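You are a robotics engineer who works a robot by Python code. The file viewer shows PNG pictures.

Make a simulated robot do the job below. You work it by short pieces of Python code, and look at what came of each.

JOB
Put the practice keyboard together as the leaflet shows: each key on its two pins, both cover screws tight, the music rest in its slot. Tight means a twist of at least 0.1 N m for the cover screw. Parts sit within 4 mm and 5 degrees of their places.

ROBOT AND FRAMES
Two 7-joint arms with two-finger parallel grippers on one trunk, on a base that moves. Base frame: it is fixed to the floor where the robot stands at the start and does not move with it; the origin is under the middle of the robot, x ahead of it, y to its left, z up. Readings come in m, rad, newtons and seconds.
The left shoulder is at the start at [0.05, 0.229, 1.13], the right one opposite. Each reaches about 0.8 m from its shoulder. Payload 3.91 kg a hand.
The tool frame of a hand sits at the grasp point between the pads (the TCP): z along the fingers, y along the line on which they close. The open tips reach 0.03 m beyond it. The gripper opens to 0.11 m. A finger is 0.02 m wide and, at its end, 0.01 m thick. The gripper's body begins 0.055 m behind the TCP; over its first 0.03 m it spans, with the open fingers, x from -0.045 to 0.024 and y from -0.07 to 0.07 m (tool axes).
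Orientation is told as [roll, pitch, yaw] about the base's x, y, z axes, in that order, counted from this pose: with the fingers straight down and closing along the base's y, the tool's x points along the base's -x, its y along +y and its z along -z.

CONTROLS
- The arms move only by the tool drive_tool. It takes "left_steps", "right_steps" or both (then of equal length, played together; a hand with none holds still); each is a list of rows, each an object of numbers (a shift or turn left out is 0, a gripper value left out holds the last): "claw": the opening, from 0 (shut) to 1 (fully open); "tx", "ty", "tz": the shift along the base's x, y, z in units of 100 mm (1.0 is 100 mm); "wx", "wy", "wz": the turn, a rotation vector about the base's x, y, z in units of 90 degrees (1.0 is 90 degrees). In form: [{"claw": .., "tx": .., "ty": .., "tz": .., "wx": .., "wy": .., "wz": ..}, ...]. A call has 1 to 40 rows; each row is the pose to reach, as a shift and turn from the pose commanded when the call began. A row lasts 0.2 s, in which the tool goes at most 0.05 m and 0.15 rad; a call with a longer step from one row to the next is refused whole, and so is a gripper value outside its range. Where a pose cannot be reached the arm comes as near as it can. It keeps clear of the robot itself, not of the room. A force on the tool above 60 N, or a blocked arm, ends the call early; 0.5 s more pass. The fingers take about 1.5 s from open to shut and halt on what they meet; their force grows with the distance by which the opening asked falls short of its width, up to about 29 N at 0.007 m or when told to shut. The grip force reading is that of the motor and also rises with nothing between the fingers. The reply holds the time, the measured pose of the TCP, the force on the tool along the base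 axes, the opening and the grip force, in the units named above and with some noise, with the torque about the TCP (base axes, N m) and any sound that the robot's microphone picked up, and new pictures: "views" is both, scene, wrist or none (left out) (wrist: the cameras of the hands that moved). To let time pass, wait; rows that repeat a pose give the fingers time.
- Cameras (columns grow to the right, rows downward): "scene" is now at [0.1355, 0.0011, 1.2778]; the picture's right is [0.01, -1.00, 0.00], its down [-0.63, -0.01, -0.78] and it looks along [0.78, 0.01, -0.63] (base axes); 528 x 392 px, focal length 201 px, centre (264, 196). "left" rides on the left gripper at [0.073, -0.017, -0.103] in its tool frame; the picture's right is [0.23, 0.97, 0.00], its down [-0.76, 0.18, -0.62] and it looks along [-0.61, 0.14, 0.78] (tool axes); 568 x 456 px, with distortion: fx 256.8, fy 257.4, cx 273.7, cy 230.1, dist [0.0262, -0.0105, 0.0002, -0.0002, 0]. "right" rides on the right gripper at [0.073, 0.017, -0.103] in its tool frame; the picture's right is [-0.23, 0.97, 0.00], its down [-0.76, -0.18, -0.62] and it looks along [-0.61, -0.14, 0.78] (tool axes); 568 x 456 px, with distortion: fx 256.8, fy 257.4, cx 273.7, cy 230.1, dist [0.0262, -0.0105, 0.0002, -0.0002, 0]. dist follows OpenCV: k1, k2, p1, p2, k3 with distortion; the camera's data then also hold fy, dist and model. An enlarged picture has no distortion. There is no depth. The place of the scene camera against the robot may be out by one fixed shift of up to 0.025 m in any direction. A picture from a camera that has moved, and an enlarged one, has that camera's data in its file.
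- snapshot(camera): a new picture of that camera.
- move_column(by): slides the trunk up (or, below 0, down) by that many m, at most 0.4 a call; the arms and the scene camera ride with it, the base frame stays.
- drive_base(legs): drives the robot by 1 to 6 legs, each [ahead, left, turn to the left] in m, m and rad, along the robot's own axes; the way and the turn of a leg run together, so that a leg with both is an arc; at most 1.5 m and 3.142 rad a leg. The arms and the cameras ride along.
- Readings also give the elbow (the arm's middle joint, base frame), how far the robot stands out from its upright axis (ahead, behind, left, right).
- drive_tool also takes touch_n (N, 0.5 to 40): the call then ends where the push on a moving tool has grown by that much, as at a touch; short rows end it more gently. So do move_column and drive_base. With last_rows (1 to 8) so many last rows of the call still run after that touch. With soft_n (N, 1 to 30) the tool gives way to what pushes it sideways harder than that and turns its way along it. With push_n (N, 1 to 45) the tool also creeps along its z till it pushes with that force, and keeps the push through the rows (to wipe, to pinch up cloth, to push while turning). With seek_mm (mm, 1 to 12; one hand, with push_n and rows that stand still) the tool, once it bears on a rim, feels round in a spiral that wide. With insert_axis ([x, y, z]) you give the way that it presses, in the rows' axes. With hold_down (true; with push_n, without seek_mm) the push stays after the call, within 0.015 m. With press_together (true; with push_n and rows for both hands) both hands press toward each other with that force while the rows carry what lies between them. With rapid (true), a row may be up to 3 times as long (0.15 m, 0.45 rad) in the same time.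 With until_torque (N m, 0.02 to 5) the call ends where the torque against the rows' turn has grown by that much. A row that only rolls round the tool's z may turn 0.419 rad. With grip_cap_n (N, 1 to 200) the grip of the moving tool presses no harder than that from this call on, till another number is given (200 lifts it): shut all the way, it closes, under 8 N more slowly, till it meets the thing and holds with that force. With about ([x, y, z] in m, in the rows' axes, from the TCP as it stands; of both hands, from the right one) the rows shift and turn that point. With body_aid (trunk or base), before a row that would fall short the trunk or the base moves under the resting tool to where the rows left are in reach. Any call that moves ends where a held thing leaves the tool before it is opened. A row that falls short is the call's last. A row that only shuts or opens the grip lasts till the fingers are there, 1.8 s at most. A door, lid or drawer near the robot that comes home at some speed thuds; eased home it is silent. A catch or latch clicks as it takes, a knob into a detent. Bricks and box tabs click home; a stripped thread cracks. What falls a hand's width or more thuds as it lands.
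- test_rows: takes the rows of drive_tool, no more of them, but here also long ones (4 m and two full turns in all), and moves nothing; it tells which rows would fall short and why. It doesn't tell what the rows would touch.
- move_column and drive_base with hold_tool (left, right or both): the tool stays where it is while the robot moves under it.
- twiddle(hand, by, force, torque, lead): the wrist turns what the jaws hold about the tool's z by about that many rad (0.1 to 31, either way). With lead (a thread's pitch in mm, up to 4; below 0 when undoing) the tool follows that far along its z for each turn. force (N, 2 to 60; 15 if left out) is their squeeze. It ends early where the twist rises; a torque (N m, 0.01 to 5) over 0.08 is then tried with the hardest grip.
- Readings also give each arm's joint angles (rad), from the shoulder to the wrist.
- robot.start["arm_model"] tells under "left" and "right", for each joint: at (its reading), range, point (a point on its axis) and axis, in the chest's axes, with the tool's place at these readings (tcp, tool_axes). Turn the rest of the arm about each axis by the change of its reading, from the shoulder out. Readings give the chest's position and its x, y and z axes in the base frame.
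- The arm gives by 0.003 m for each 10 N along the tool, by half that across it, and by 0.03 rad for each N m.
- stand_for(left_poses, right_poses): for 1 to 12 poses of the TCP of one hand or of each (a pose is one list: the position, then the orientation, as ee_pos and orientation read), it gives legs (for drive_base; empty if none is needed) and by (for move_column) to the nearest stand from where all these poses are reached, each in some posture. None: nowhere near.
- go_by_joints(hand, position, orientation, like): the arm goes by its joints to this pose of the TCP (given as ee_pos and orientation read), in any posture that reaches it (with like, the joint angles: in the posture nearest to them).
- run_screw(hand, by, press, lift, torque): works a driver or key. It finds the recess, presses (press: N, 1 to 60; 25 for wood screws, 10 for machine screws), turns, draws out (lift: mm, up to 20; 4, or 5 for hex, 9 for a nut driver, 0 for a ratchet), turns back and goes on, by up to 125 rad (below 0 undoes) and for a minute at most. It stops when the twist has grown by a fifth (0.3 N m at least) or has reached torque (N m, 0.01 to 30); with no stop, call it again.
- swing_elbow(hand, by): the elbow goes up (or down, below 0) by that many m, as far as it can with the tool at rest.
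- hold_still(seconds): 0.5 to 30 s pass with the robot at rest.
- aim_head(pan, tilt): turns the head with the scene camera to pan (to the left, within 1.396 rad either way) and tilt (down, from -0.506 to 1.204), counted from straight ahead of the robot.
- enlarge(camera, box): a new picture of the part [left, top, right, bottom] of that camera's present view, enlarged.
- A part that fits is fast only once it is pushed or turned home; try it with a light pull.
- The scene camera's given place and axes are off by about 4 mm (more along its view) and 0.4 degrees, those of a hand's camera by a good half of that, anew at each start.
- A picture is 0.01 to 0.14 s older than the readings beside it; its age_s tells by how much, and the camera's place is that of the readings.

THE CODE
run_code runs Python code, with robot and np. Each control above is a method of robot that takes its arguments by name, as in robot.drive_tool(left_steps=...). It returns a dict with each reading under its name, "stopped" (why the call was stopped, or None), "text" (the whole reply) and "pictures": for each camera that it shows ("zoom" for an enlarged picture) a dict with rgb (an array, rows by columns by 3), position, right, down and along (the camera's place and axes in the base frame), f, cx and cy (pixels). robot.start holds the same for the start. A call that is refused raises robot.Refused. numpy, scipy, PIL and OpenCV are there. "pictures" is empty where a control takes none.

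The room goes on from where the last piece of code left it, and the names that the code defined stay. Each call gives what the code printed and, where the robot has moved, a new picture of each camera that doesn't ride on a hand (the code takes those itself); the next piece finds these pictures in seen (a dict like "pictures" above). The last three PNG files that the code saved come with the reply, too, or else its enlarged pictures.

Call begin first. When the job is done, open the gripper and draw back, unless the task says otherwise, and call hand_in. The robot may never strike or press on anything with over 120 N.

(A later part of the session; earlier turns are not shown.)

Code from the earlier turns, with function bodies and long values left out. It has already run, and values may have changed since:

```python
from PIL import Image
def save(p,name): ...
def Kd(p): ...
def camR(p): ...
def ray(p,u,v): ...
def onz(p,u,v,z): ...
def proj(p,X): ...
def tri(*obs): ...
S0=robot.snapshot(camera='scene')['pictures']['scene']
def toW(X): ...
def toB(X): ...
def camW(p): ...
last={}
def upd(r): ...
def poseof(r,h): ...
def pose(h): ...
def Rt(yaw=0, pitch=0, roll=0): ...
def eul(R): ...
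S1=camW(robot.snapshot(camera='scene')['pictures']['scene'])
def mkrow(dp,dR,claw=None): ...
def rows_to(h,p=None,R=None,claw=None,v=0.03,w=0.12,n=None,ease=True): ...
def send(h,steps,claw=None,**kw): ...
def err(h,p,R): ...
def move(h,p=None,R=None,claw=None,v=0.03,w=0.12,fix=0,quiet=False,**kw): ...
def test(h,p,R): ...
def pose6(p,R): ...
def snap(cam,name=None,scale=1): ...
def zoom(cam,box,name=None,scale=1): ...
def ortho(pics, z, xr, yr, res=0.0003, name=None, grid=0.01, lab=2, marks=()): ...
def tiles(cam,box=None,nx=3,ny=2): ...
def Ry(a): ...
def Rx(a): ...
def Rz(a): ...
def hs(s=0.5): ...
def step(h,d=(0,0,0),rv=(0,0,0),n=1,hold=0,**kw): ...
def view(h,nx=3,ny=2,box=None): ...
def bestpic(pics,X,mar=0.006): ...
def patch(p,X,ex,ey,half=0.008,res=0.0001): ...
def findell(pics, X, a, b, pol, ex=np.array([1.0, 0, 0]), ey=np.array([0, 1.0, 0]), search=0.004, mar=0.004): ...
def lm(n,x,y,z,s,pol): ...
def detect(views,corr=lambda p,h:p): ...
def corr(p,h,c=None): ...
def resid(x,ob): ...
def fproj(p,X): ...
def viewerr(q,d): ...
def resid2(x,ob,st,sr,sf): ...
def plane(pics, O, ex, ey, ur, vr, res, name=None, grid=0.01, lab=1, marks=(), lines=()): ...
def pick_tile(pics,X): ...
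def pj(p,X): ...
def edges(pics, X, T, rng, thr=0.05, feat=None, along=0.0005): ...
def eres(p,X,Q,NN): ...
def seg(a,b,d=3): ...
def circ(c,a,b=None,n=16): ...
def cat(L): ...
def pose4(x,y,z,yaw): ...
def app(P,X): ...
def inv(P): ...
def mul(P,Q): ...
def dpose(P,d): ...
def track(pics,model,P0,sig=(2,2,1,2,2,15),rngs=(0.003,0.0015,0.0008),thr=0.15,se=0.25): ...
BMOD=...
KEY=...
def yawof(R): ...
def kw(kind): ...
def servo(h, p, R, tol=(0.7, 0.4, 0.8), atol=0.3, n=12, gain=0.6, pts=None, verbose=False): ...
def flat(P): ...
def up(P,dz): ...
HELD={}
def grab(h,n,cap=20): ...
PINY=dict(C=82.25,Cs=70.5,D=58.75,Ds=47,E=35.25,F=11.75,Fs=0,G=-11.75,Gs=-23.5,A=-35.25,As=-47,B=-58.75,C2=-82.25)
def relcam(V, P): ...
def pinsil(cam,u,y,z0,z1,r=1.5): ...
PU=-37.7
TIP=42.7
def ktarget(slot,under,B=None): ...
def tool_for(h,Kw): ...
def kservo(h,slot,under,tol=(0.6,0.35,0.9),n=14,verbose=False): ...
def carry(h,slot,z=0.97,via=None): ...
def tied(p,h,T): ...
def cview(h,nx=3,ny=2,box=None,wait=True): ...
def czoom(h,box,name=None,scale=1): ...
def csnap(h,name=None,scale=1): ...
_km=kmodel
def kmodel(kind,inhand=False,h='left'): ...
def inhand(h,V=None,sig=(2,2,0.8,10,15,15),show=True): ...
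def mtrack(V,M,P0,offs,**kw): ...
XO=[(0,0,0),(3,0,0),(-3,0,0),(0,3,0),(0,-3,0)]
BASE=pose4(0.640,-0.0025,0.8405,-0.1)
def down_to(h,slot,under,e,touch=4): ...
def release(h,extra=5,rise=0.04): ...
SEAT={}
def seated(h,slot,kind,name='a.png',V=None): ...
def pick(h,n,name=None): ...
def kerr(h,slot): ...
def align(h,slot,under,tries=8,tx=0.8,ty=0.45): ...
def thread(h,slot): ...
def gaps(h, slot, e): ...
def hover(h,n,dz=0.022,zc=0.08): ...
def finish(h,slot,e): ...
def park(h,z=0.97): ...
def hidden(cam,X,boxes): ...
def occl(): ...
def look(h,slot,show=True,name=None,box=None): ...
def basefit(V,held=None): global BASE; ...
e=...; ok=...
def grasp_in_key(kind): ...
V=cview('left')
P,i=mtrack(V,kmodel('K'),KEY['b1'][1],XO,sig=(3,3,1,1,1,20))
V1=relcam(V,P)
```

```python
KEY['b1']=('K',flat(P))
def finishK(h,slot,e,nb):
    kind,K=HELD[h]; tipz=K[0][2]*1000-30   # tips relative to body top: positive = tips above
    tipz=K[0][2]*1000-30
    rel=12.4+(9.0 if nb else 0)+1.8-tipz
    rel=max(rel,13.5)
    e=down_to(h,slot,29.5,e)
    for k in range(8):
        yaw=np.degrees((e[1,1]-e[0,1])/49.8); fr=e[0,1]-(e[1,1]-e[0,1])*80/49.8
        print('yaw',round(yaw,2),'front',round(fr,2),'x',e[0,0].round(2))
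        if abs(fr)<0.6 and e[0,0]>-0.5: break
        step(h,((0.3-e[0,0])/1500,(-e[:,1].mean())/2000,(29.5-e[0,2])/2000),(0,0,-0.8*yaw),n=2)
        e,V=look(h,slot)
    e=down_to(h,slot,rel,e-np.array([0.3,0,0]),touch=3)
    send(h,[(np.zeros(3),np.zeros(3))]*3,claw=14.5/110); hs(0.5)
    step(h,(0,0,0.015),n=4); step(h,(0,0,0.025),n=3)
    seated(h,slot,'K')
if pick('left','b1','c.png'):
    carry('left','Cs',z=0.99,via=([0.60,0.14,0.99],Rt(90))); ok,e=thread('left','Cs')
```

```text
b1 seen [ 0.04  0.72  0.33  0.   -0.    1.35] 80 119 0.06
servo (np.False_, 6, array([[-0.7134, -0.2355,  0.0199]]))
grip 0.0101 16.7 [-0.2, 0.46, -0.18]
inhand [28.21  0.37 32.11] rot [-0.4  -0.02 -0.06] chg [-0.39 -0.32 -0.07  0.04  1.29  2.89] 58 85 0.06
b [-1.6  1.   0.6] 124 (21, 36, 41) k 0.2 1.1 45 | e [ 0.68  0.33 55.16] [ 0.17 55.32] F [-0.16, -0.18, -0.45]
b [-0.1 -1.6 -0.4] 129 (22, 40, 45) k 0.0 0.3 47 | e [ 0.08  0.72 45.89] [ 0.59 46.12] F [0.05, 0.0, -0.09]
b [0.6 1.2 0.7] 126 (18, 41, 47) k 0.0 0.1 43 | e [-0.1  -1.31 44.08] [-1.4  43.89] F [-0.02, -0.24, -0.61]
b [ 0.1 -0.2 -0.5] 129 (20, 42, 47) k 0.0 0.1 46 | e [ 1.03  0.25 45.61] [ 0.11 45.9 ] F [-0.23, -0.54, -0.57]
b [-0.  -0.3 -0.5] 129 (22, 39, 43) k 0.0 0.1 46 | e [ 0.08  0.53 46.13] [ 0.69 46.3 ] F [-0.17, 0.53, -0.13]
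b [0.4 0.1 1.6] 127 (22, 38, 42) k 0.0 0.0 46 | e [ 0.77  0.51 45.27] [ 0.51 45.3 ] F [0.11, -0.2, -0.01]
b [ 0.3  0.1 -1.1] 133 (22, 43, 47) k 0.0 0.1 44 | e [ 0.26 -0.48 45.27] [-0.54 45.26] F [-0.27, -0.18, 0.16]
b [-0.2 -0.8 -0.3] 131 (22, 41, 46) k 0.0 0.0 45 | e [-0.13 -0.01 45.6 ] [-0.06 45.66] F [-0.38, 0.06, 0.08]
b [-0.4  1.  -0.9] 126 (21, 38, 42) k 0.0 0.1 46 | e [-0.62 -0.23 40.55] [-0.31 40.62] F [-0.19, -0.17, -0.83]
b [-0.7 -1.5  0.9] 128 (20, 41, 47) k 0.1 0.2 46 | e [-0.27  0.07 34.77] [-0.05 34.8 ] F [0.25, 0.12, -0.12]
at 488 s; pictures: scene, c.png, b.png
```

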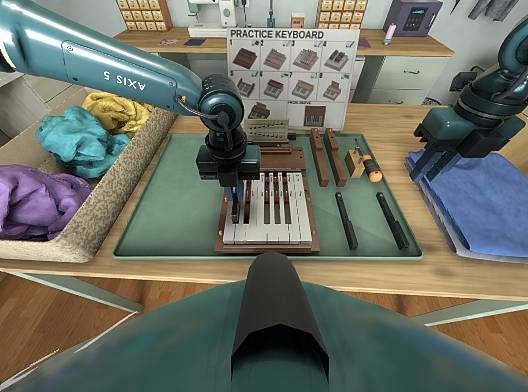

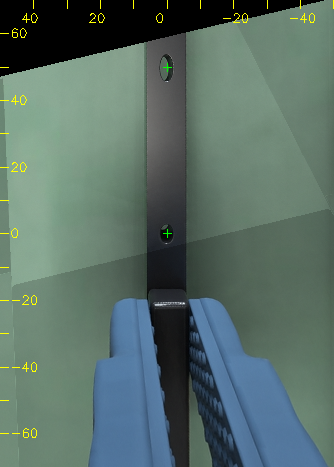

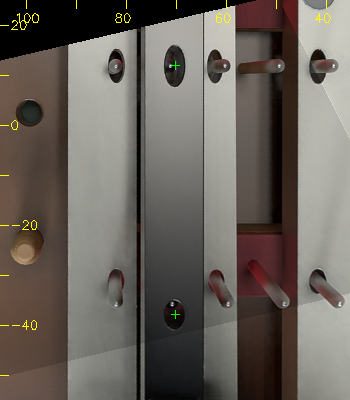

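```python
finishK('left','Cs',e,False)
park('left'); move('left',[0.57,0.25,1.0],Rt(180),w=0.14,quiet=True)
if pick('right','b2','c.png'):
    carry('right','As',z=0.98); ok,e=thread('right','As')
    if ok: finishK('right','As',e,False)
```

```text
b [-0.4  1.4  1.2] 127 (22, 38, 42) k 0.1 0.1 48 | e [-0.42  0.14 29.61] [-0.01 29.5 ] F [0.15, -0.02, -0.05]
yaw -0.18 front 0.4 x -0.42
b [ 0.5 -0.7 -2.2] 139 (18, 57, 67) k 0.1 2.7 32 | e [ 0.81  0.01 18.18] [-0.21 18.28] F [-0.04, 0.14, -0.51]
b [1.  1.  0.9] 138 (20, 59, 67) k 1.2 8.4 36 | e [-0.3  -1.11 13.32] [-0.88 13.32] F [0.15, -0.02, 0.12]
seated Cs [-0.1 -0.9  1.5 -0.6  2.6 19.8] 20 85 0.44 base [-1.3 -0.5 -0.5] 147 [ 0.6395 -0.0016  0.8399] -0.01
b2 seen [ 0.29  0.57  0.18  0.    0.   -1.4 ] 70 119 0.06
servo (np.False_, 6, array([[1.4576, 0.3767, 0.0193]]))
grip 0.0102 17.7 [-0.1, -0.13, 0.12]
inhand [29.7   0.67 31.88] rot [ 0.11 -0.22 -0.27] chg [ 2.5  -0.06  0.05 -0.   -0.9   1.31] 46 85 0.12
b [ 0.9 -1.4  0.6] 151 (24, 64, 72) k 0.0 3.0 43 | e [-0.86  0.87 54.02] [ 1.04 53.99] F [0.42, 0.14, -0.25]
b [-0.7 -0.   0.1] 159 (24, 72, 79) k 0.0 0.7 44 | e [-0.04  0.4  44.2 ] [ 0.45 44.13] F [0.21, -0.09, -0.34]
b [0.  0.5 0.6] 153 (21, 69, 79) k 0.0 0.1 45 | e [ 0.12  0.09 40.32] [ 0.12 40.28] F [-0.44, 0.71, -0.2]
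b [-0.2  0.2 -0.2] 155 (21, 71, 79) k 0.1 1.6 43 | e [-0.13  0.09 34.93] [ 0.17 34.88] F [0.18, 0.16, -0.43]
b [ 0.7  0.4 -0.6] 152 (19, 71, 79) k 0.1 0.7 42 | e [-0.2   0.1  28.91] [ 0.15 28.82] F [0.31, -0.18, -0.36]
yaw 0.06 front 0.01 x -0.2
b [-0.4 -0.   0.2] 164 (19, 84, 90) k 0.3 3.3 48 | e [ 0.26  0.26 17.77] [ 0.27 17.75] F [-0.32, 1.91, 0.39]
b [ 0.4 -0.4 -0.3] 171 (17, 93, 103) k 0.6 2.5 35 | e [ 0.03  0.77 13.72] [ 0.53 13.7 ] F [0.26, 0.42, 0.95]
seated As [-0.2  0.9  0.3  0.6  0.4 -4.1] 32 85 0.27 base [-0.3  0.   0.5] 175 [ 0.64   -0.0023  0.8407] -0.01
at 534 s; pictures: scene, c.png, b.png, a.png
```

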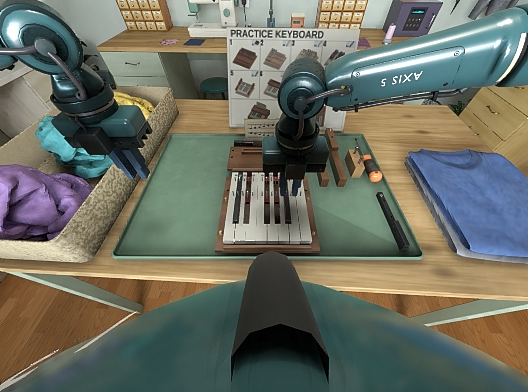

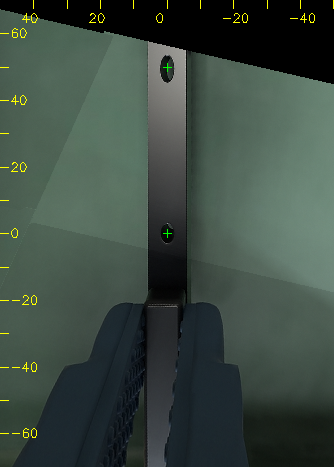

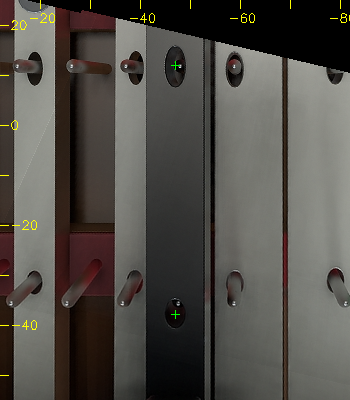

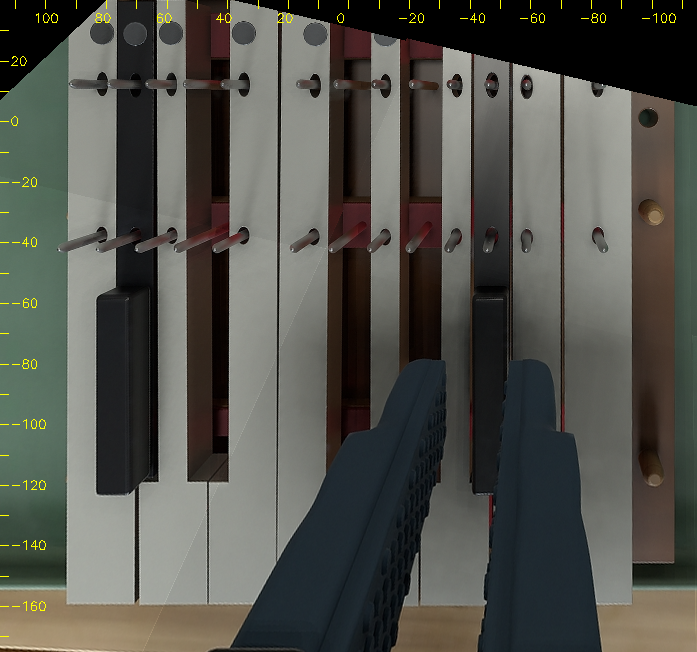

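```python
SEAT['Cs']=('K',ktarget('Cs',12.4,(np.zeros(3),np.eye(3)))); SEAT['As']=('K',ktarget('As',12.4,(np.zeros(3),np.eye(3))))
park('right')
if pick('right','b3','c.png'):
    carry('right','Gs',z=0.98); ok,e=thread('right','Gs')
    if ok: finishK('right','Gs',e,True)
```

```text
b3 seen [ 1.32 -0.36 -0.16  0.   -0.   -0.82] 73 119 0.08
servo (np.False_, 6, array([[-0.4407, -1.0554, -0.0415]]))
grip 0.01 18.3 [0.0, -0.09, -0.28]
inhand [29.2   0.08 31.87] rot [ 0.17 -0.22  0.  ] chg [ 0.09 -1.06 -0.03 -0.01  0.1  -1.58] 44 85 0.13
b [-1.5  1.   0.5] 123 (8, 56, 72) k 0.2 0.1 44 | e [-0.62 -0.54 54.66] [-0.55 54.8 ] F [0.05, 0.31, -0.19]
right at [ 0.5746 -0.0247  0.9328] eul [ -0.06  -0.23 179.92] err [ 3.2 -0.1 -0.6] [ 0.23  0.   -0.01] F [-0.3, -0.5, -0.6] op 0.01
BASE FIT POOR 81 (1, 24, 72)
b [-2.9 -1.  -0.7] 81 (1, 24, 72) k 0.1 0.3 43 | e [ 3.61  0.63 46.22] [ 0.53 46.22] F [0.28, -0.07, -0.18]
BASE FIT POOR 76 (0, 17, 72)
b [-4.4 -1.1  0.9] 76 (0, 17, 72) k 0.0 0.4 45 | e [ 3.71 -0.03 45.55] [-0.1  45.59] F [0.17, 0.21, -0.1]
BASE FIT POOR 77 (1, 20, 72)
b [-2.6 -1.4  0.1] 77 (1, 20, 72) k 0.0 0.3 43 | e [ 2.77  0.64 46.46] [ 0.55 46.49] F [-0.04, 0.02, -0.23]
BASE FIT POOR 79 (0, 23, 72)
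b [-2.9 -0.9 -0.1] 79 (0, 23, 72) k 0.0 0.1 43 | e [ 3.15  0.62 45.09] [ 0.53 45.06] F [-0.11, 0.42, -0.29]
BASE FIT POOR 79 (1, 22, 77)
b [-2.4 -1.3 -0.8] 79 (1, 22, 77) k 0.0 0.3 45 | e [ 2.67  1.09 45.95] [ 1.01 45.91] F [-0.24, -0.24, -0.41]
BASE FIT POOR 78 (1, 21, 77)
b [-2.2 -1.5 -1.3] 78 (1, 21, 77) k 0.0 0.3 43 | e [ 2.37  1.35 46.49] [ 1.24 46.44] F [0.44, 0.11, -0.13]
BASE FIT POOR 79 (1, 22, 77)
b [-2.3 -1.3 -1. ] 79 (1, 22, 77) k 0.0 0.3 45 | e [ 2.54  1.18 46.17] [ 1.1  46.14] F [-0.44, 0.21, -0.41]
BASE FIT POOR 77 (0, 21, 72)
b [-3.  -1.  -0.1] 77 (0, 21, 72) k 0.0 0.1 45 | e [ 3.17  0.71 45.22] [ 0.62 45.2 ] F [-0.17, 0.03, -0.06]
not aligned
at 564 s; pictures: scene, c.png
```

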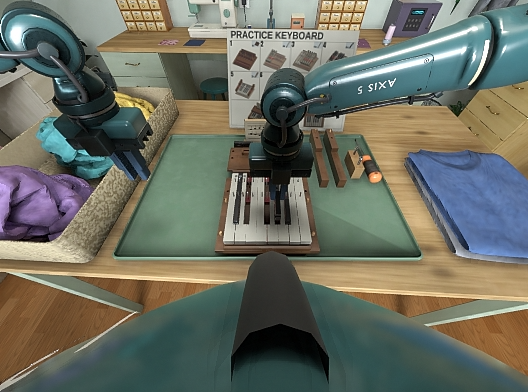

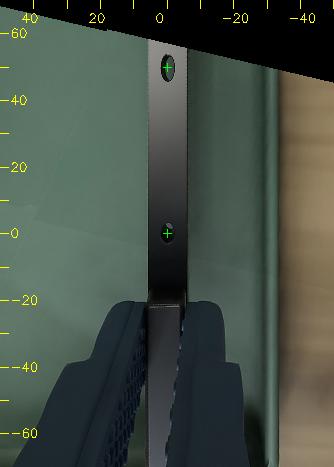

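```python
def basefit(V,held=None):
    global BASE
    cam=app(inv(BASE),V[0]['position']); bx=occl(); hb=[]
    if held is not None:
        c=held[0]*1000; hb=[((c[0]-122,c[1]-8,c[2]-15),(c[0]+79,c[1]+8,c[2]+1))]
    X,T,ID=BMOD; m=~hidden(cam,X,bx+hb); Xs=[X[m]];Ts=[T[m]];Is=[ID[m]]
    Xh,Th,Ih=cat([circ((0,0,0),2.65,1.85,16),circ((49.8,0,0),3.85,1.87,16),circ((66.8,0,0),3.85,3.85,12)])
    for s,(kind,K) in SEAT.items():
        if kind=='K': continue
        Y=app(K,Xh); m=~hidden(cam,Y,hb); Xs.append(Y[m]);Ts.append(Th[m]);Is.append(np.full(m.sum(),8))
    M1=(np.vstack(Xs),np.vstack(Ts),np.concatenate(Is))
    B0=(np.array([BASE[0][0],BASE[0][1],0.8406]),BASE[1])
    P,i=mtrack(V,M1,B0,XO,sig=(3,3,0.6,1,1,15))
    L=[]
    for y in PINY.values():
        y=y*0.997-0.05
        if abs(y-cam[1]*1000)<95: L+=pinsil(cam,PU,y,15,39)
    X2,T2,_=cat(L); m=~hidden(cam,X2,bx+hb)
    M2=(np.vstack([M1[0],X2[m]]),np.vstack([M1[1],T2[m]]),np.r_[M1[2],[9]*int(m.sum())])
    P2,i2=track(V,M2,P,sig=(2,2,1.0,2,2,10),rngs=(0.001,0.0008),thr=0.12)
    ok=abs(i2['r'])<0.25; i2['nh']=(int(((i2['ID']==2)|(i2['ID']==3))[ok].sum()),int((i2['ID']==8)[ok].sum()),int((i2['ID']==9)[ok].sum()),int(m.sum()))
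    i2['d']=np.r_[(P2[0]-BASE[0])*1000]
    if i2['nh'][2]>0.5*m.sum(): BASE=(P2[0],Rz(yawof(P2[1])))
    else: print('BASE FIT POOR',i2['n'],i2['nh'])
    return P2,i2
step('right',(0,0,0.004),n=2)
e,V=look('right','Gs')
ortho(relcam(V,BASE),TIP/1000-0.001,(-0.06,0.03),(-0.1,0.06),0.00017,'a.png',marks=[(PU/1000,y*0.997/1000) for y in PINY.values()]);
```

```text
b [ 1.2 -3.6 -0.7] 384 (6, 210, 110, 124) k 0.0 0.1 45 | e [-1.39  0.37 48.77] [ 0.33 48.82] F [-0.48, 0.06, -0.06]
at 565 s; pictures: scene, a.png
```

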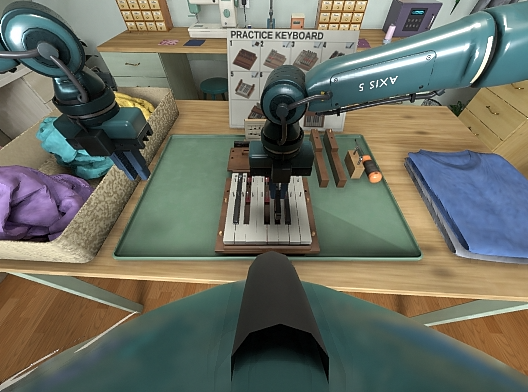

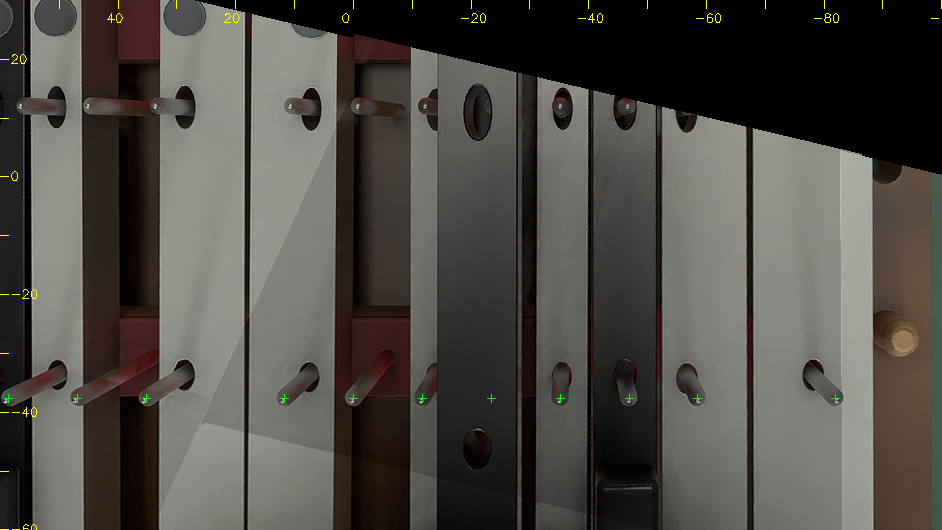

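```python
P=mul(pose('right'),HELD['right'][1]); raw=ortho(relcam(V,P),0,(-0.012,0.06),(-0.012,0.012),0.00008,'a.png',marks=[[0,0,0],[.0498,0,0],[0.025,0.00575,0],[0.025,-0.00575,0]],grid=0.002,lab=5)
im=np.array(Image.open('a.png')).astype(float); Image.fromarray((255*(im/255)**0.5).astype(np.uint8)).rotate(90,expand=True).save('a.png')
```

```text
at 565 s; pictures: a.png
```

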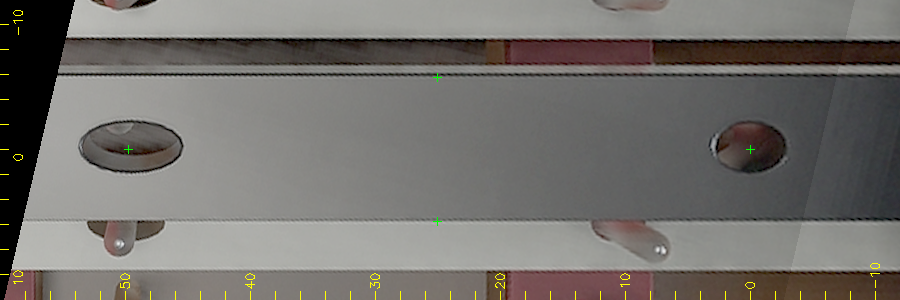

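```python
_km0=_km
def _km(kind,inhand=False):
    if kind!='K': return _km0(kind,inhand)
    L=[circ((0,0,0),2.95,2.05,20),circ((49.8,0,0),4.1,2.05,20),circ((66.8,0,0),3.9,3.9,16),seg((-13,5.8,0),(75,5.8,0)),seg((-13,-5.8,0),(75,-5.8,0))]
    if not inhand: L+=[seg((77.3,-4,0),(77.3,4,0),1.5)]
    return cat(L)
inhand('right',V)
ok,e=thread('right','Gs')
if ok: finishK('right','Gs',e,True)
```

```text
inhand [29.26  0.2  31.83] rot [ 0.2  -0.39 -0.07] chg [-0.19 -0.08 -0.05  0.45 -2.45 -1.14] 59 85 0.07
b [ 0.  0. -0.] 369 (6, 200, 105, 121) k 0.0 2.6 59 | e [-1.51  0.29 48.65] [ 0.17 48.95] F [-0.36, 0.31, -0.22]
right at [ 0.5717 -0.025   0.9343] eul [  0.17  -0.29 179.92] err [-1.2  3.1  1.5] [ 0.03 -0.25 -0.15] F [-0.3, 0.4, 0.4] op 0.01
b [ 1.6  2.2 -0.2] 378 (8, 203, 108, 124) k 0.0 2.6 61 | e [-0.25 -2.34 45.18] [-2.41 45.51] F [-0.24, -0.2, -0.35]
b [-2.1  0.1  1.3] 382 (9, 204, 110, 123) k 0.0 2.4 61 | e [ 0.71 -0.19 45.54] [-0.3  45.94] F [0.0, 0.13, -0.15]
b [ 0.4 -1.4 -2.5] 402 (7, 223, 113, 127) k 0.0 2.7 58 | e [ 0.63  0.34 40.13] [ 0.17 40.67] F [0.39, -0.85, -0.73]
b [0.8 1.7 1.5] 385 (7, 201, 118, 133) k 0.0 2.7 57 | e [ 0.61  0.36 34.52] [ 0.2  35.19] F [-0.05, 0.06, -0.38]
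b [-0.8  0.7  0.6] 396 (5, 207, 125, 137) k 0.0 2.8 61 | e [-0.32  0.28 30.36] [ 0.12 31.17] F [0.02, -0.47, -0.23]
yaw -0.18 front 0.54 x -0.32
b [ 0.9 -0.7 -0.4] 405 (5, 224, 118, 133) k 0.0 2.1 52 | e [ 0.09  0.05 20.76] [-0.17 21.67] F [0.19, -0.23, 0.18]
seated Gs [ -0.5   0.7   1.9   0.7   1.1 -19.7] 36 85 0.18 base [-0.2  0.8  0.7] 444 [ 0.64   -0.0016  0.8415] 0.01
at 583 s; pictures: scene, b.png, a.png
```

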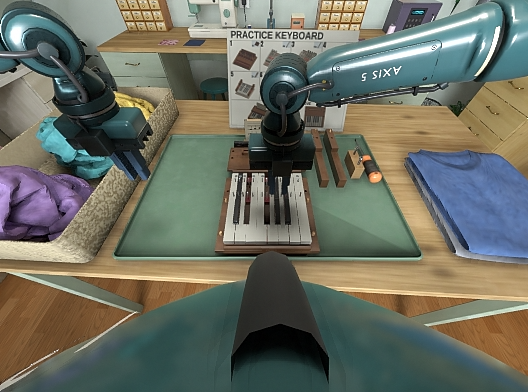

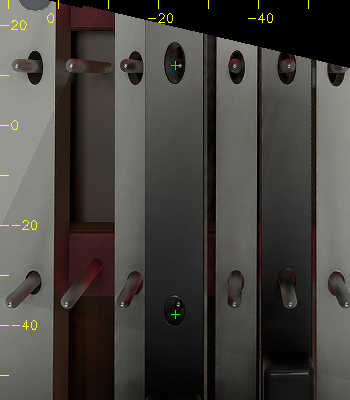

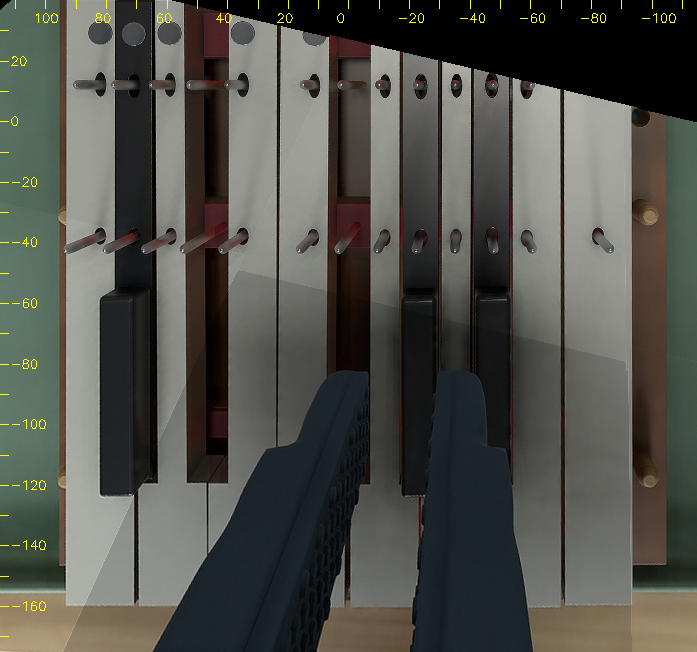

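```python
SEAT['Gs']=('K',ktarget('Gs',12.4,(np.zeros(3),np.eye(3))))
park('right',1.0)
print(test('right',[0.72,-0.06,1.10],Ry(-45)@Rt(180)))
move('right',[0.66,-0.06,1.08],Ry(-25)@Rt(180),claw=1.0,quiet=True)
move('right',[0.76,-0.06,1.12],Ry(-45)@Rt(180))
F1=cview('right',4,3); print(F1[0]['position'])
ortho(F1,0.8405,(0.68,0.98),(-0.24,0.14),0.0003,'a.png');
```

```text
every row is in reach
right at [ 0.7611 -0.0596  1.1192] eul [   0.     44.98 -179.91] err [ 1.1  0.4 -0.8] [-0.    0.02  0.09] F [0.1, 1.0, -0.3] op 0.1103
[ 0.7411 -0.0738  1.2465]
at 588 s; pictures: scene, a.png
```

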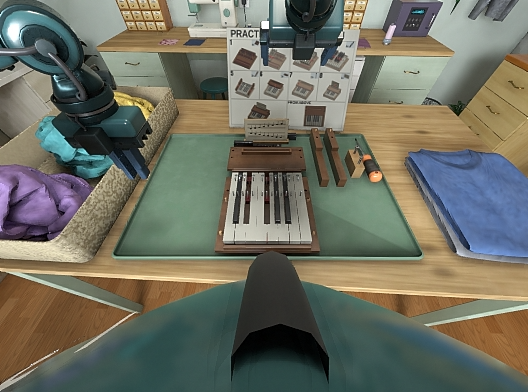

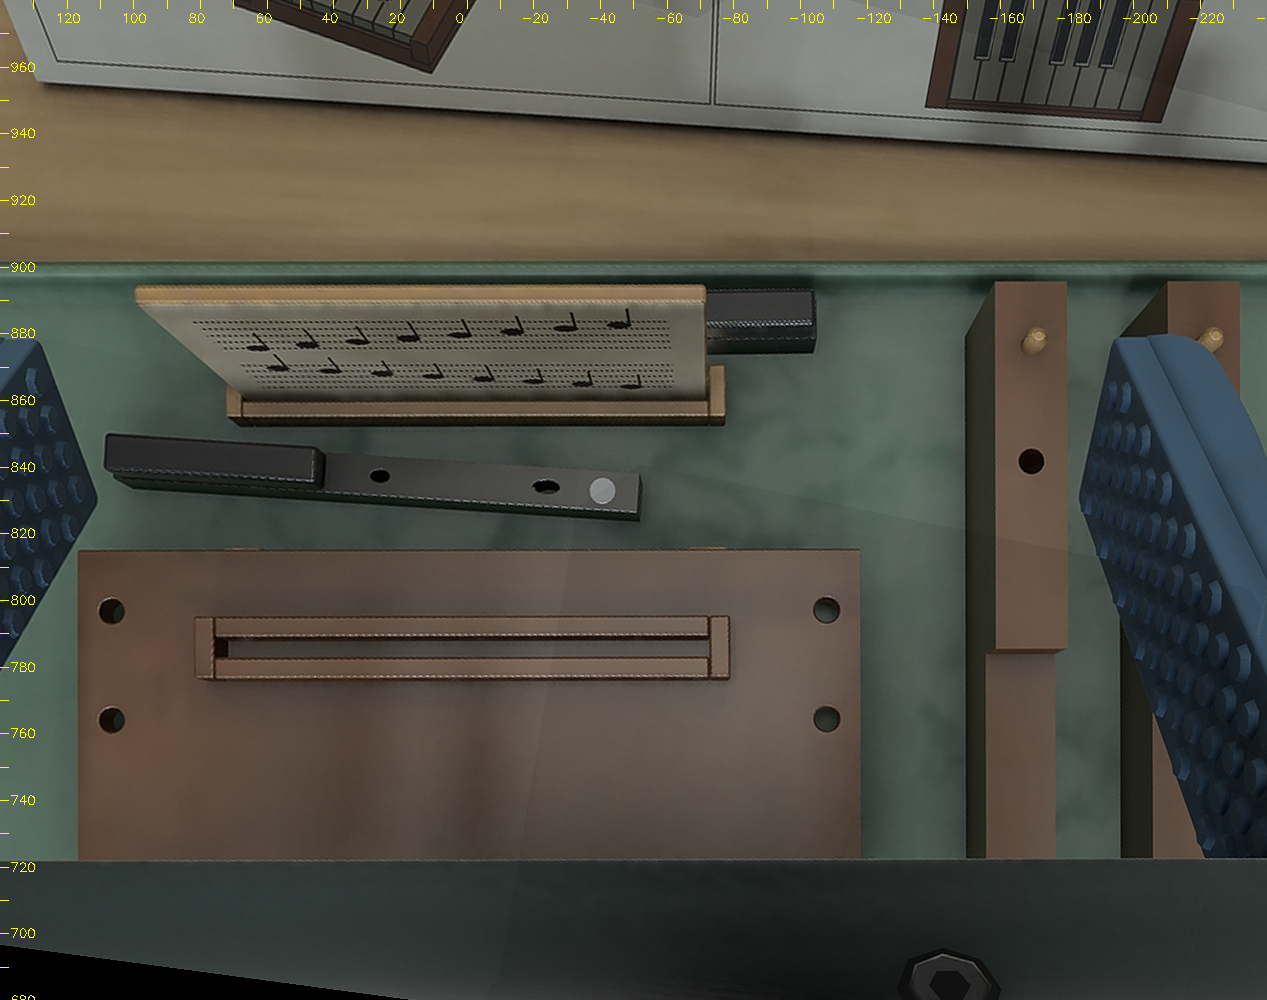

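```python
move('right',[0.62,-0.10,1.08],Ry(-20)@Rt(180),quiet=True)
move('right',[0.50,-0.15,1.05],Rt(180),quiet=True)
move('right',[0.42,-0.05,1.0],Rt(180),quiet=True)
G1=csnap('right','a.png',1.5); print(G1['position'])
move('right',[0.45,-0.26,1.0],Rt(-135),quiet=True)
move('right',[0.36,-0.26,0.98],Rz(-10)@Rx(20)@Rt(-90+180),quiet=True) if False else None
G2=csnap('right','b.png',1.5); print(G2['position'])
```

```text
[ 0.4971 -0.0646  1.1011]
[ 0.5143 -0.2187  1.1056]
at 596 s; pictures: scene, a.png, b.png
```

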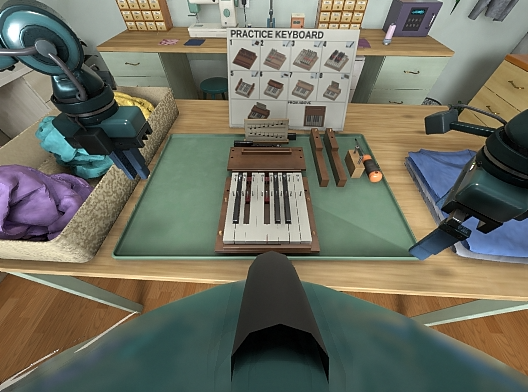

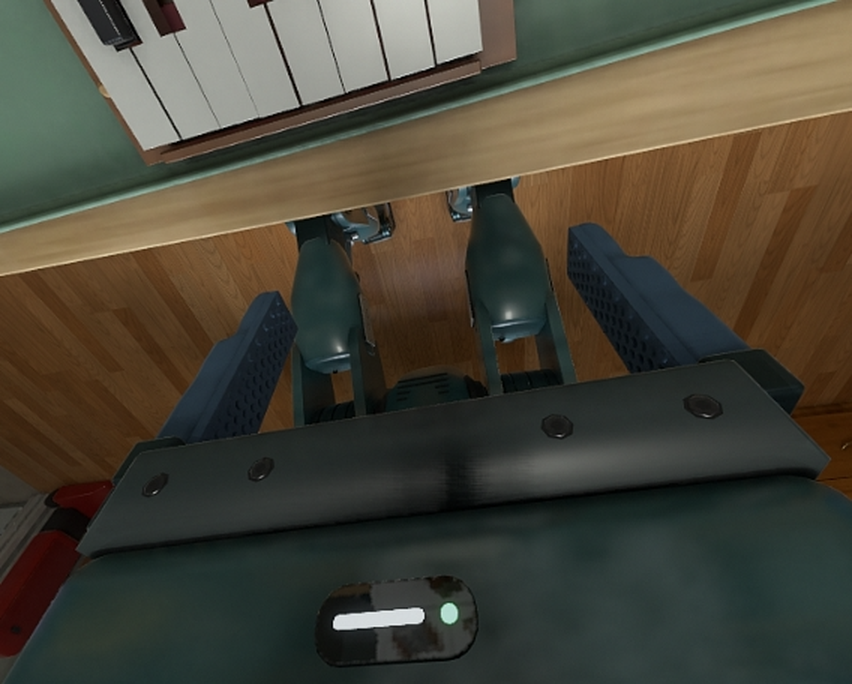

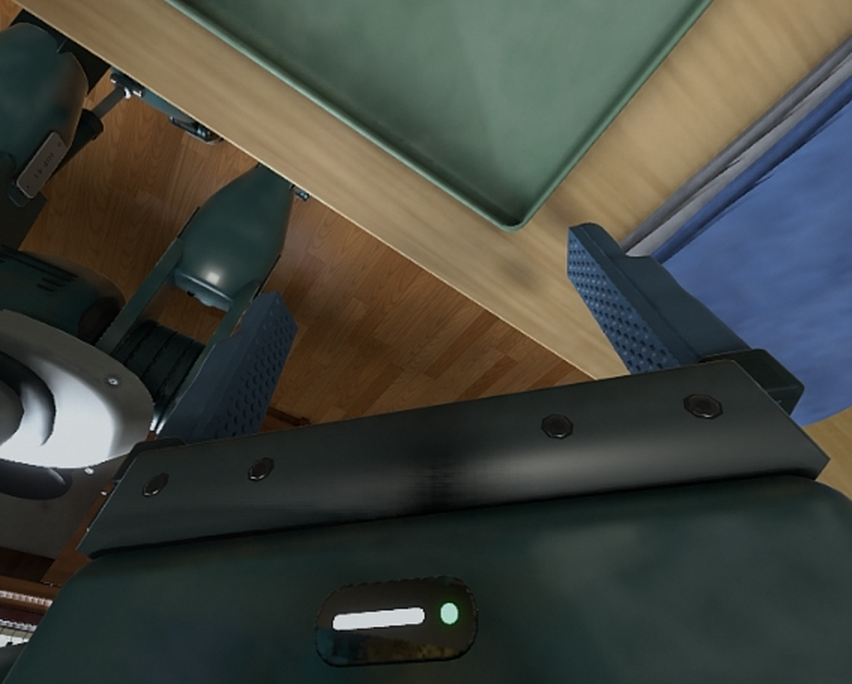

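```python
print('vent',tri((G1,430/1.5,382/1.5),(G2,60/1.5,274/1.5)))
print('thigh cap',tri((G1,515/1.5,325/1.5),(G2,205/1.5,295/1.5)))
print('hip',tri((G1,530/1.5,380/1.5),(G2,170/1.5,350/1.5)))
for u,v in[(0,276),(430,193),(850,112)]: print('edge',onz(G1,u/1.5,v/1.5,0.824))
for u,v in[(590,375)]: print('edge',onz(G2,u/1.5,v/1.5,0.824))
for z in(0.8,0.85,0.9): print(z,onz(G2,60/1.5,330/1.5,z),onz(G2,120/1.5,365/1.5,z),onz(G2,150/1.5,400/1.5,z))
print(toW(last['chest position']))
move('right',[0.42,-0.22,1.02],Rz(20)@Ry(25)@Rt(180),quiet=True)
G3=csnap('right','a.png',1.5); print(G3['position'])
```

```text
vent (array([ 0.1327, -0.0018,  0.7295]), [0.0009, 0.0009])
thigh cap (array([ 0.1499, -0.1298,  0.6738]), [0.005, 0.005])
hip (array([ 0.1198, -0.1302,  0.7531]), [0.0057, 0.0057])
edge [0.4242 0.2911 0.824 ]
edge [ 0.4064 -0.0565  0.824 ]
edge [ 0.391 -0.318  0.824]
edge [ 0.383  -0.5077  0.824 ]
0.8 [ 0.1342 -0.0456  0.8   ] [ 0.1148 -0.1013  0.8   ] [ 0.0738 -0.1374  0.8   ]
0.85 [ 0.1963 -0.074   0.85  ] [ 0.1801 -0.1205  0.85  ] [ 0.1458 -0.1507  0.85  ]
0.9 [ 0.2585 -0.1023  0.9   ] [ 0.2455 -0.1397  0.9   ] [ 0.2179 -0.164   0.9   ]
[0.1677 0.0016 1.1392]
[ 0.5303 -0.193   1.0833]
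at 598 s; pictures: scene, a.png
```

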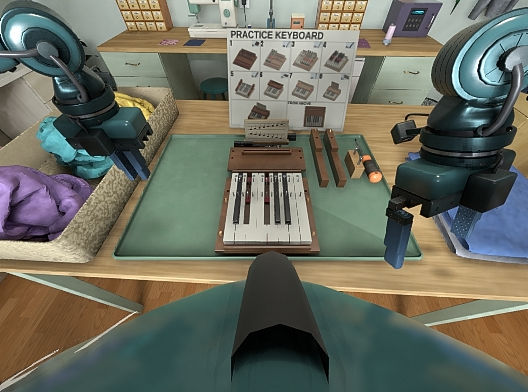

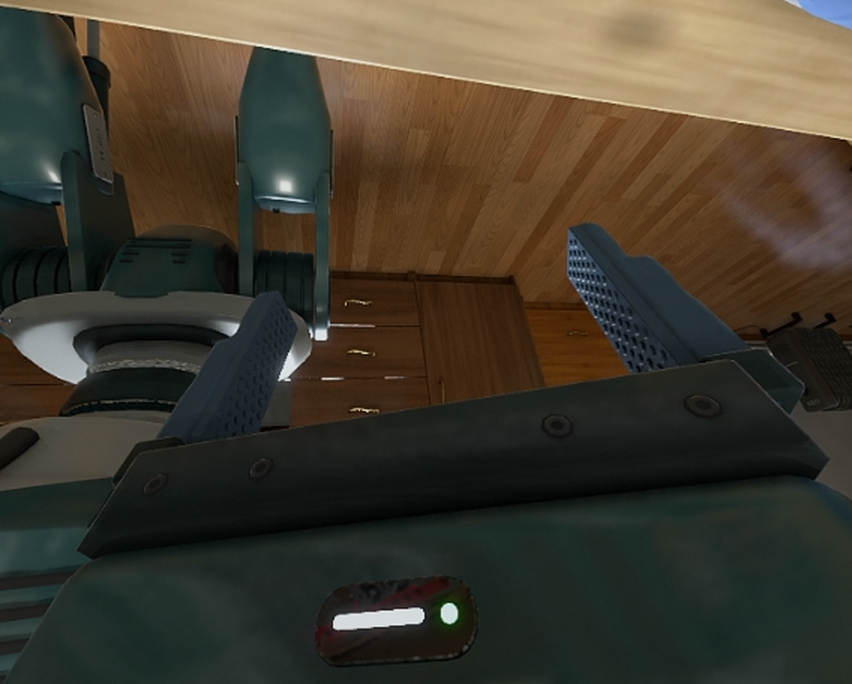

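```python
move('right',[0.50,-0.28,1.03],Rt(180),quiet=True)
r=upd(robot.drive_base(legs=[[0.115,0,0]])); print(r['stopped'],toW(r['chest position']),r['robot x, y, heading'],r['stands out'])
S4=snap('scene')
print('leaf TL',tri((S1,240,88),(S4,0,0)) if False else '')
Z4=zoom('scene',[200,0,400,150],'a.png',2)
```

```text
None [0.2816 0.0013 1.1371] [0.4422, -0.1034, 0.269] [0.503, 0.295, 0.545, 0.583]
leaf TL
at 601 s; pictures: scene, a.png
```

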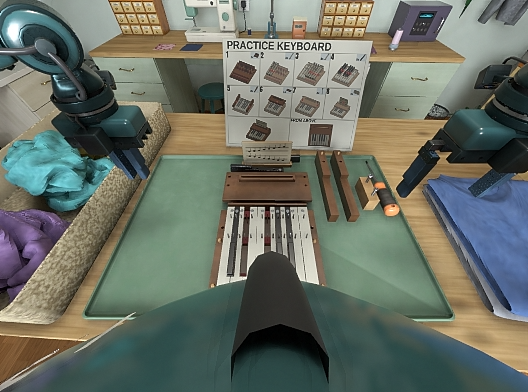

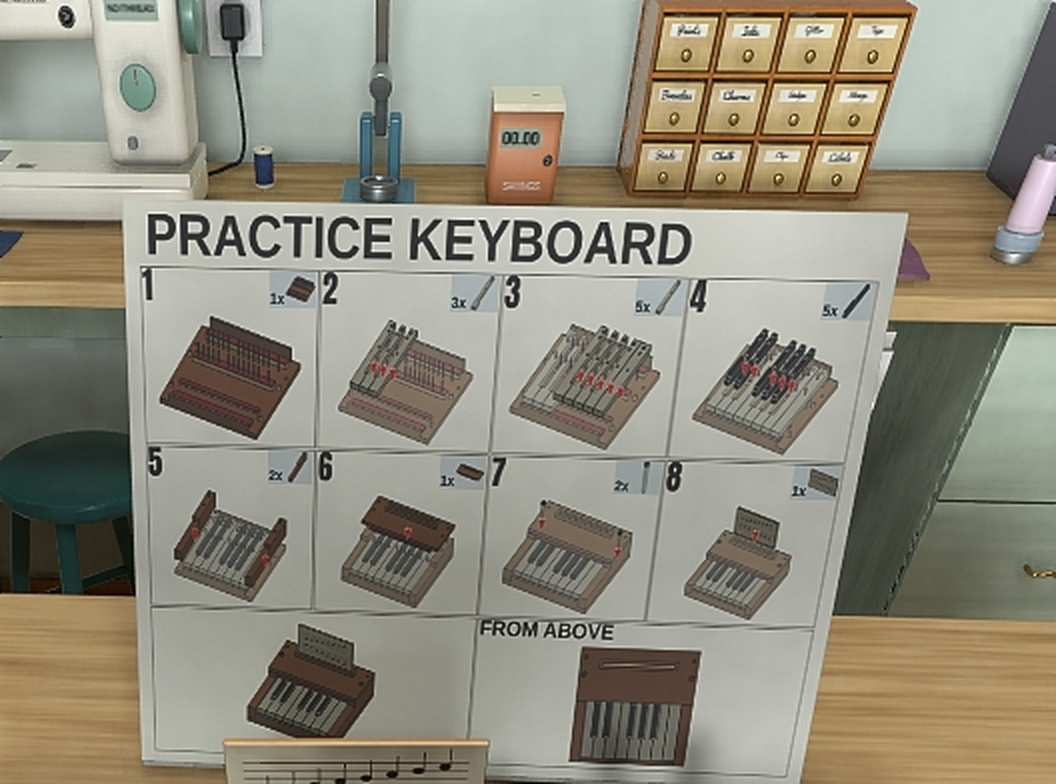

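```python
S0w=camW(S0)
print('TL',tri((S0w,218.1,83.2),(Z4,61,100.5)),'TR',tri((S0w,302.3,79.7),(Z4,454,106)))
KEY['b4']=('K',pose4(.8373,.026,.8403,-93.8)); KEY['b5']=('K',pose4(.884,-.0245,.8403,90))
GU={'u':-0.0285}
def grasp_in_key(kind):
    l,r=kw(kind)
    if kind=='K': return np.array([GU['u'],0,0.032]),Rt(180)
    return np.array([-0.027,(l-r)/2000,0.021]),Rt(180)
GU['u']=-0.064
G=mul(KEY['b4'][1],grasp_in_key('K')); print(G[0],eul(G[1]))
move('left',[0.72,0.18,1.02],Rt(90),claw=0.2,quiet=True)
print(test('left',*G))
move('left',*up(G,0.10))
V=cview('left',4,3); print(V[0]['position'])
P,i=mtrack(V,kmodel('K'),KEY['b4'][1],XO,sig=(3,3,1,1,1,20)); print(i['d'],i['n'])
ortho(V,0.8403,(0.78,0.93),(-0.12,0.14),0.00022,'a.png');
```

```text
TL (array([1.0981, 0.1186, 1.0968]), [0.0003, 0.0003]) TR (array([ 1.0608, -0.2885,  1.1009]), [0.0007, 0.0007])
[0.8415 0.0899 0.8723] [ 0.   0.  86.2]
every row is in reach
left at [0.8409 0.0912 0.9713] eul [-0.23  0.52 86.52] err [-0.6  1.4 -1. ] [-0.53 -0.2   0.32] F [-0.7, -0.2, -0.3] op 0.0221
[0.851  0.0164 1.0781]
[-0.1591 -0.2247  0.2827 -0.0012  0.0038  1.1403] 47
at 608 s; pictures: scene, a.png
```

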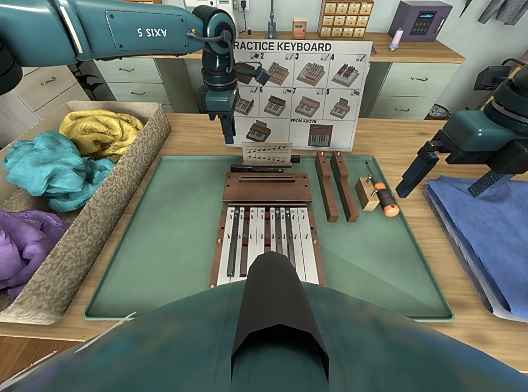

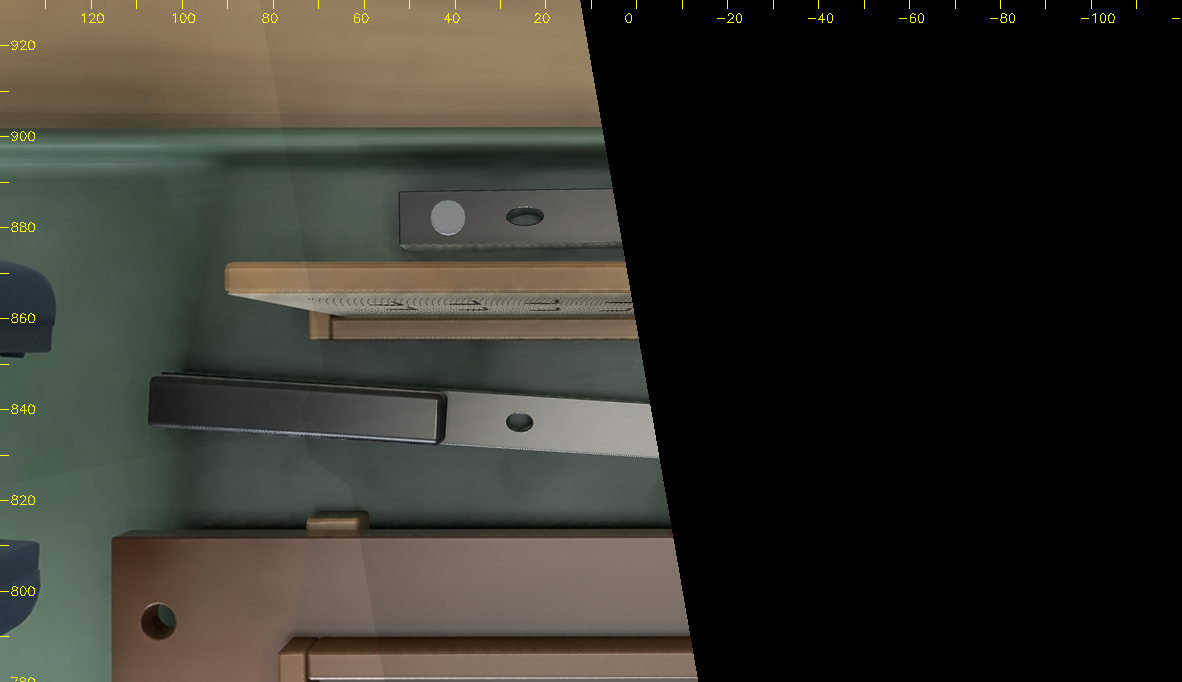

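```python
KEY['b4']=('K',flat(P)); KEY['b5']=('K',pose4(.8833,-.0253,.8403,91.1))
G=mul(KEY['b4'][1],grasp_in_key('K'))
r=move('left',*up(G,0.025),claw=0.19,v=0.01,touch_n=5)
V=cview('left'); P,i=mtrack(V,kmodel('K'),KEY['b4'][1],XO[:1],sig=(2,2,1,1,1,5)); print(i['d'],i['n'])
csnap('left','b.png',1.3)
if not r['stopped'] and i['n']>25:
    KEY['b4']=('K',flat(P))
    print(grab('left','b4')); V,i=inhand('left',sig=(2,2,0.5,2,5,5)); csnap('left','a.png',1.3)
```

```text
left at [0.8416 0.0887 0.8964] eul [-0.23 -0.11 85.94] err [ 0.3 -0.9 -1.2] [ 0.1  -0.24 -0.32] F [-0.3, -0.1, 0.0] op 0.0214
[ 0.5828 -0.7558  0.1386 -0.0002  0.0026  0.0974] 45
servo (np.True_, 2, array([[ 0.2683, -0.6152,  0.2787]]))
grip 0.0104 18.3 [-0.1, -0.04, -0.02]
True
inhand [62.73  0.24 32.24] rot [-0.23 -0.12 -0.04] chg [ 0.41  0.89  0.01 -0.01  0.03 -0.43] 33 85 0.04
at 618 s; pictures: scene, b.png, a.png
```

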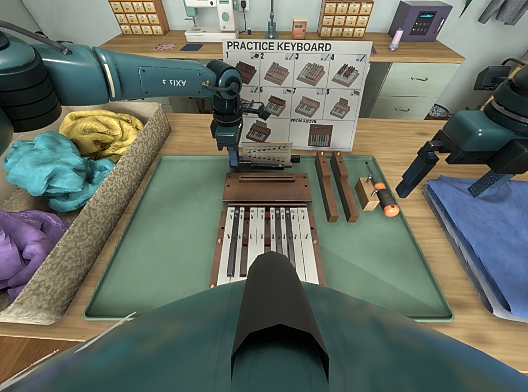

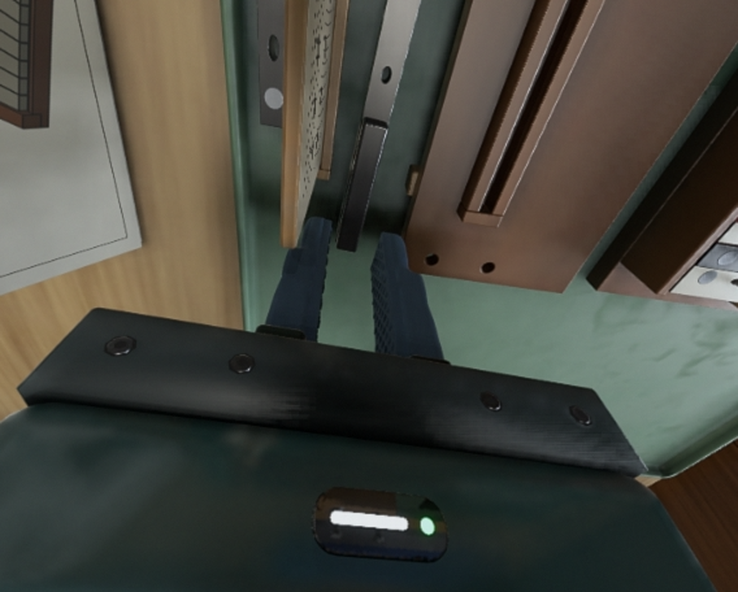

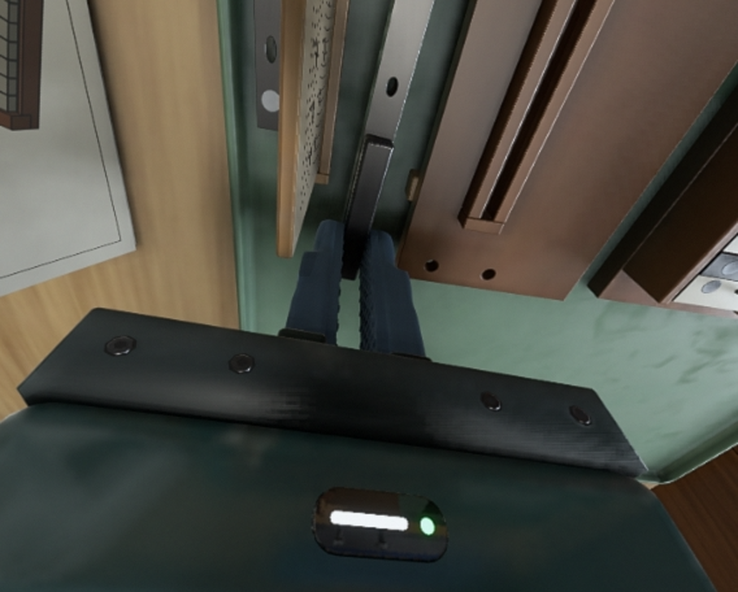

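```python
def laydown(h,n,x,y,via):
    p,R=pose(h); move(h,[p[0],p[1],0.99],R,v=0.015,quiet=True)
    move(h,via,R,quiet=True)
    K=pose4(x,y,0.8403,0); T=tool_for(h,K)
    move(h,[T[0][0],T[0][1],0.99],T[1],w=0.12,quiet=True)
    move(h,*up(T,0.008),v=0.025,quiet=True)
    r=move(h,*up(T,-0.0005),v=0.002,touch_n=2,quiet=True); print(r['stopped'],r[h+'_ft_force'])
    Kw=mul(pose(h),HELD[h][1]); print(Kw[0])
    send(h,[(np.zeros(3),np.zeros(3))]*3,claw=0.2); hs(0.5); step(h,(0,0,0.025),n=4)
    KEY[n]=('K',pose4(Kw[0][0],Kw[0][1],0.8403,yawof(Kw[1])))
laydown('left','b4',0.64,0.21,[0.66,0.2,0.99])
GU['u']=-0.0285
if pick('left','b4','c.png'):
    carry('left','Ds',z=0.97); ok,e=thread('left','Ds')
    if ok: finishK('left','Ds',e,True)
```

```text
left at [0.657  0.2    0.9906] eul [-0.34 -0.23 86.29] err [-3.   0.   0.6] [-0.01 -0.11 -0.  ] F [1.3, -0.2, -0.5] op 0.0104
STOP stopped in row 7 (left hand): the force on the tool changed by as much as was asked; the commanded pose now lies on the row's line, as far along as the tool got
stopped in row 7 (left hand): the force on the tool changed by as much as was asked; the commanded pose now lies on the row's line, as far along as the tool got [-0.7, 0.0, -0.3]
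[0.641  0.2116 0.8419]
b4 seen [ 0.01 -1.12 -0.38  0.    0.01  1.36] 86 119 0.06
servo (np.False_, 6, array([[-0.9228,  0.9843, -0.2156]]))
grip 0.0102 17.8 [0.02, 0.28, 0.2]
inhand [28.52  0.39 31.7 ] rot [-0.06 -0.43  0.2 ] chg [-0.78  0.75 -0.01 -0.   -0.44  3.77] 61 85 0.07
b [-1.2  0.1 -0.6] 398 (24, 231, 79, 96) k 0.0 3.5 59 | e [-0.56 -0.87 55.37] [-1.06 55.68] F [0.43, -0.35, -0.62]
b [1.8 0.4 0.4] 409 (24, 235, 88, 102) k 0.0 2.7 60 | e [-0.7   0.25 44.97] [ 0.07 44.96] F [-0.12, -0.25, -0.65]
b [-1.1  0.1 -1.1] 410 (24, 233, 90, 102) k 0.0 2.7 60 | e [ 0.05 -0.24 40.39] [-0.38 40.53] F [-0.37, 0.09, -0.29]
b [-0.8 -1.1  1.3] 402 (23, 226, 90, 100) k 0.0 2.7 60 | e [ 0.05 -0.16 36.37] [-0.26 36.64] F [-0.26, -0.05, -0.71]
b [ 1.5  0.3 -1.2] 417 (21, 237, 96, 107) k 0.0 2.8 58 | e [-0.48 -0.17 29.31] [-0.24 29.73] F [-0.24, 0.02, -0.46]
yaw -0.08 front -0.05 x -0.48
b [-0.3 -0.3  0.1] 420 (21, 238, 98, 112) k 0.5 11.1 41 | e [-0.37 -0.2  20.97] [ 0.28 21.37] F [-0.47, 0.16, -0.39]
seated Ds [-0.8  0.3  0.9  0.1  0.1 -1.1] 57 85 0.06 base [-0.4  0.8  1.2] 443 [ 0.6395 -0.0014  0.8417] 0.02
at 663 s; pictures: scene, c.png, b.png, a.png
```

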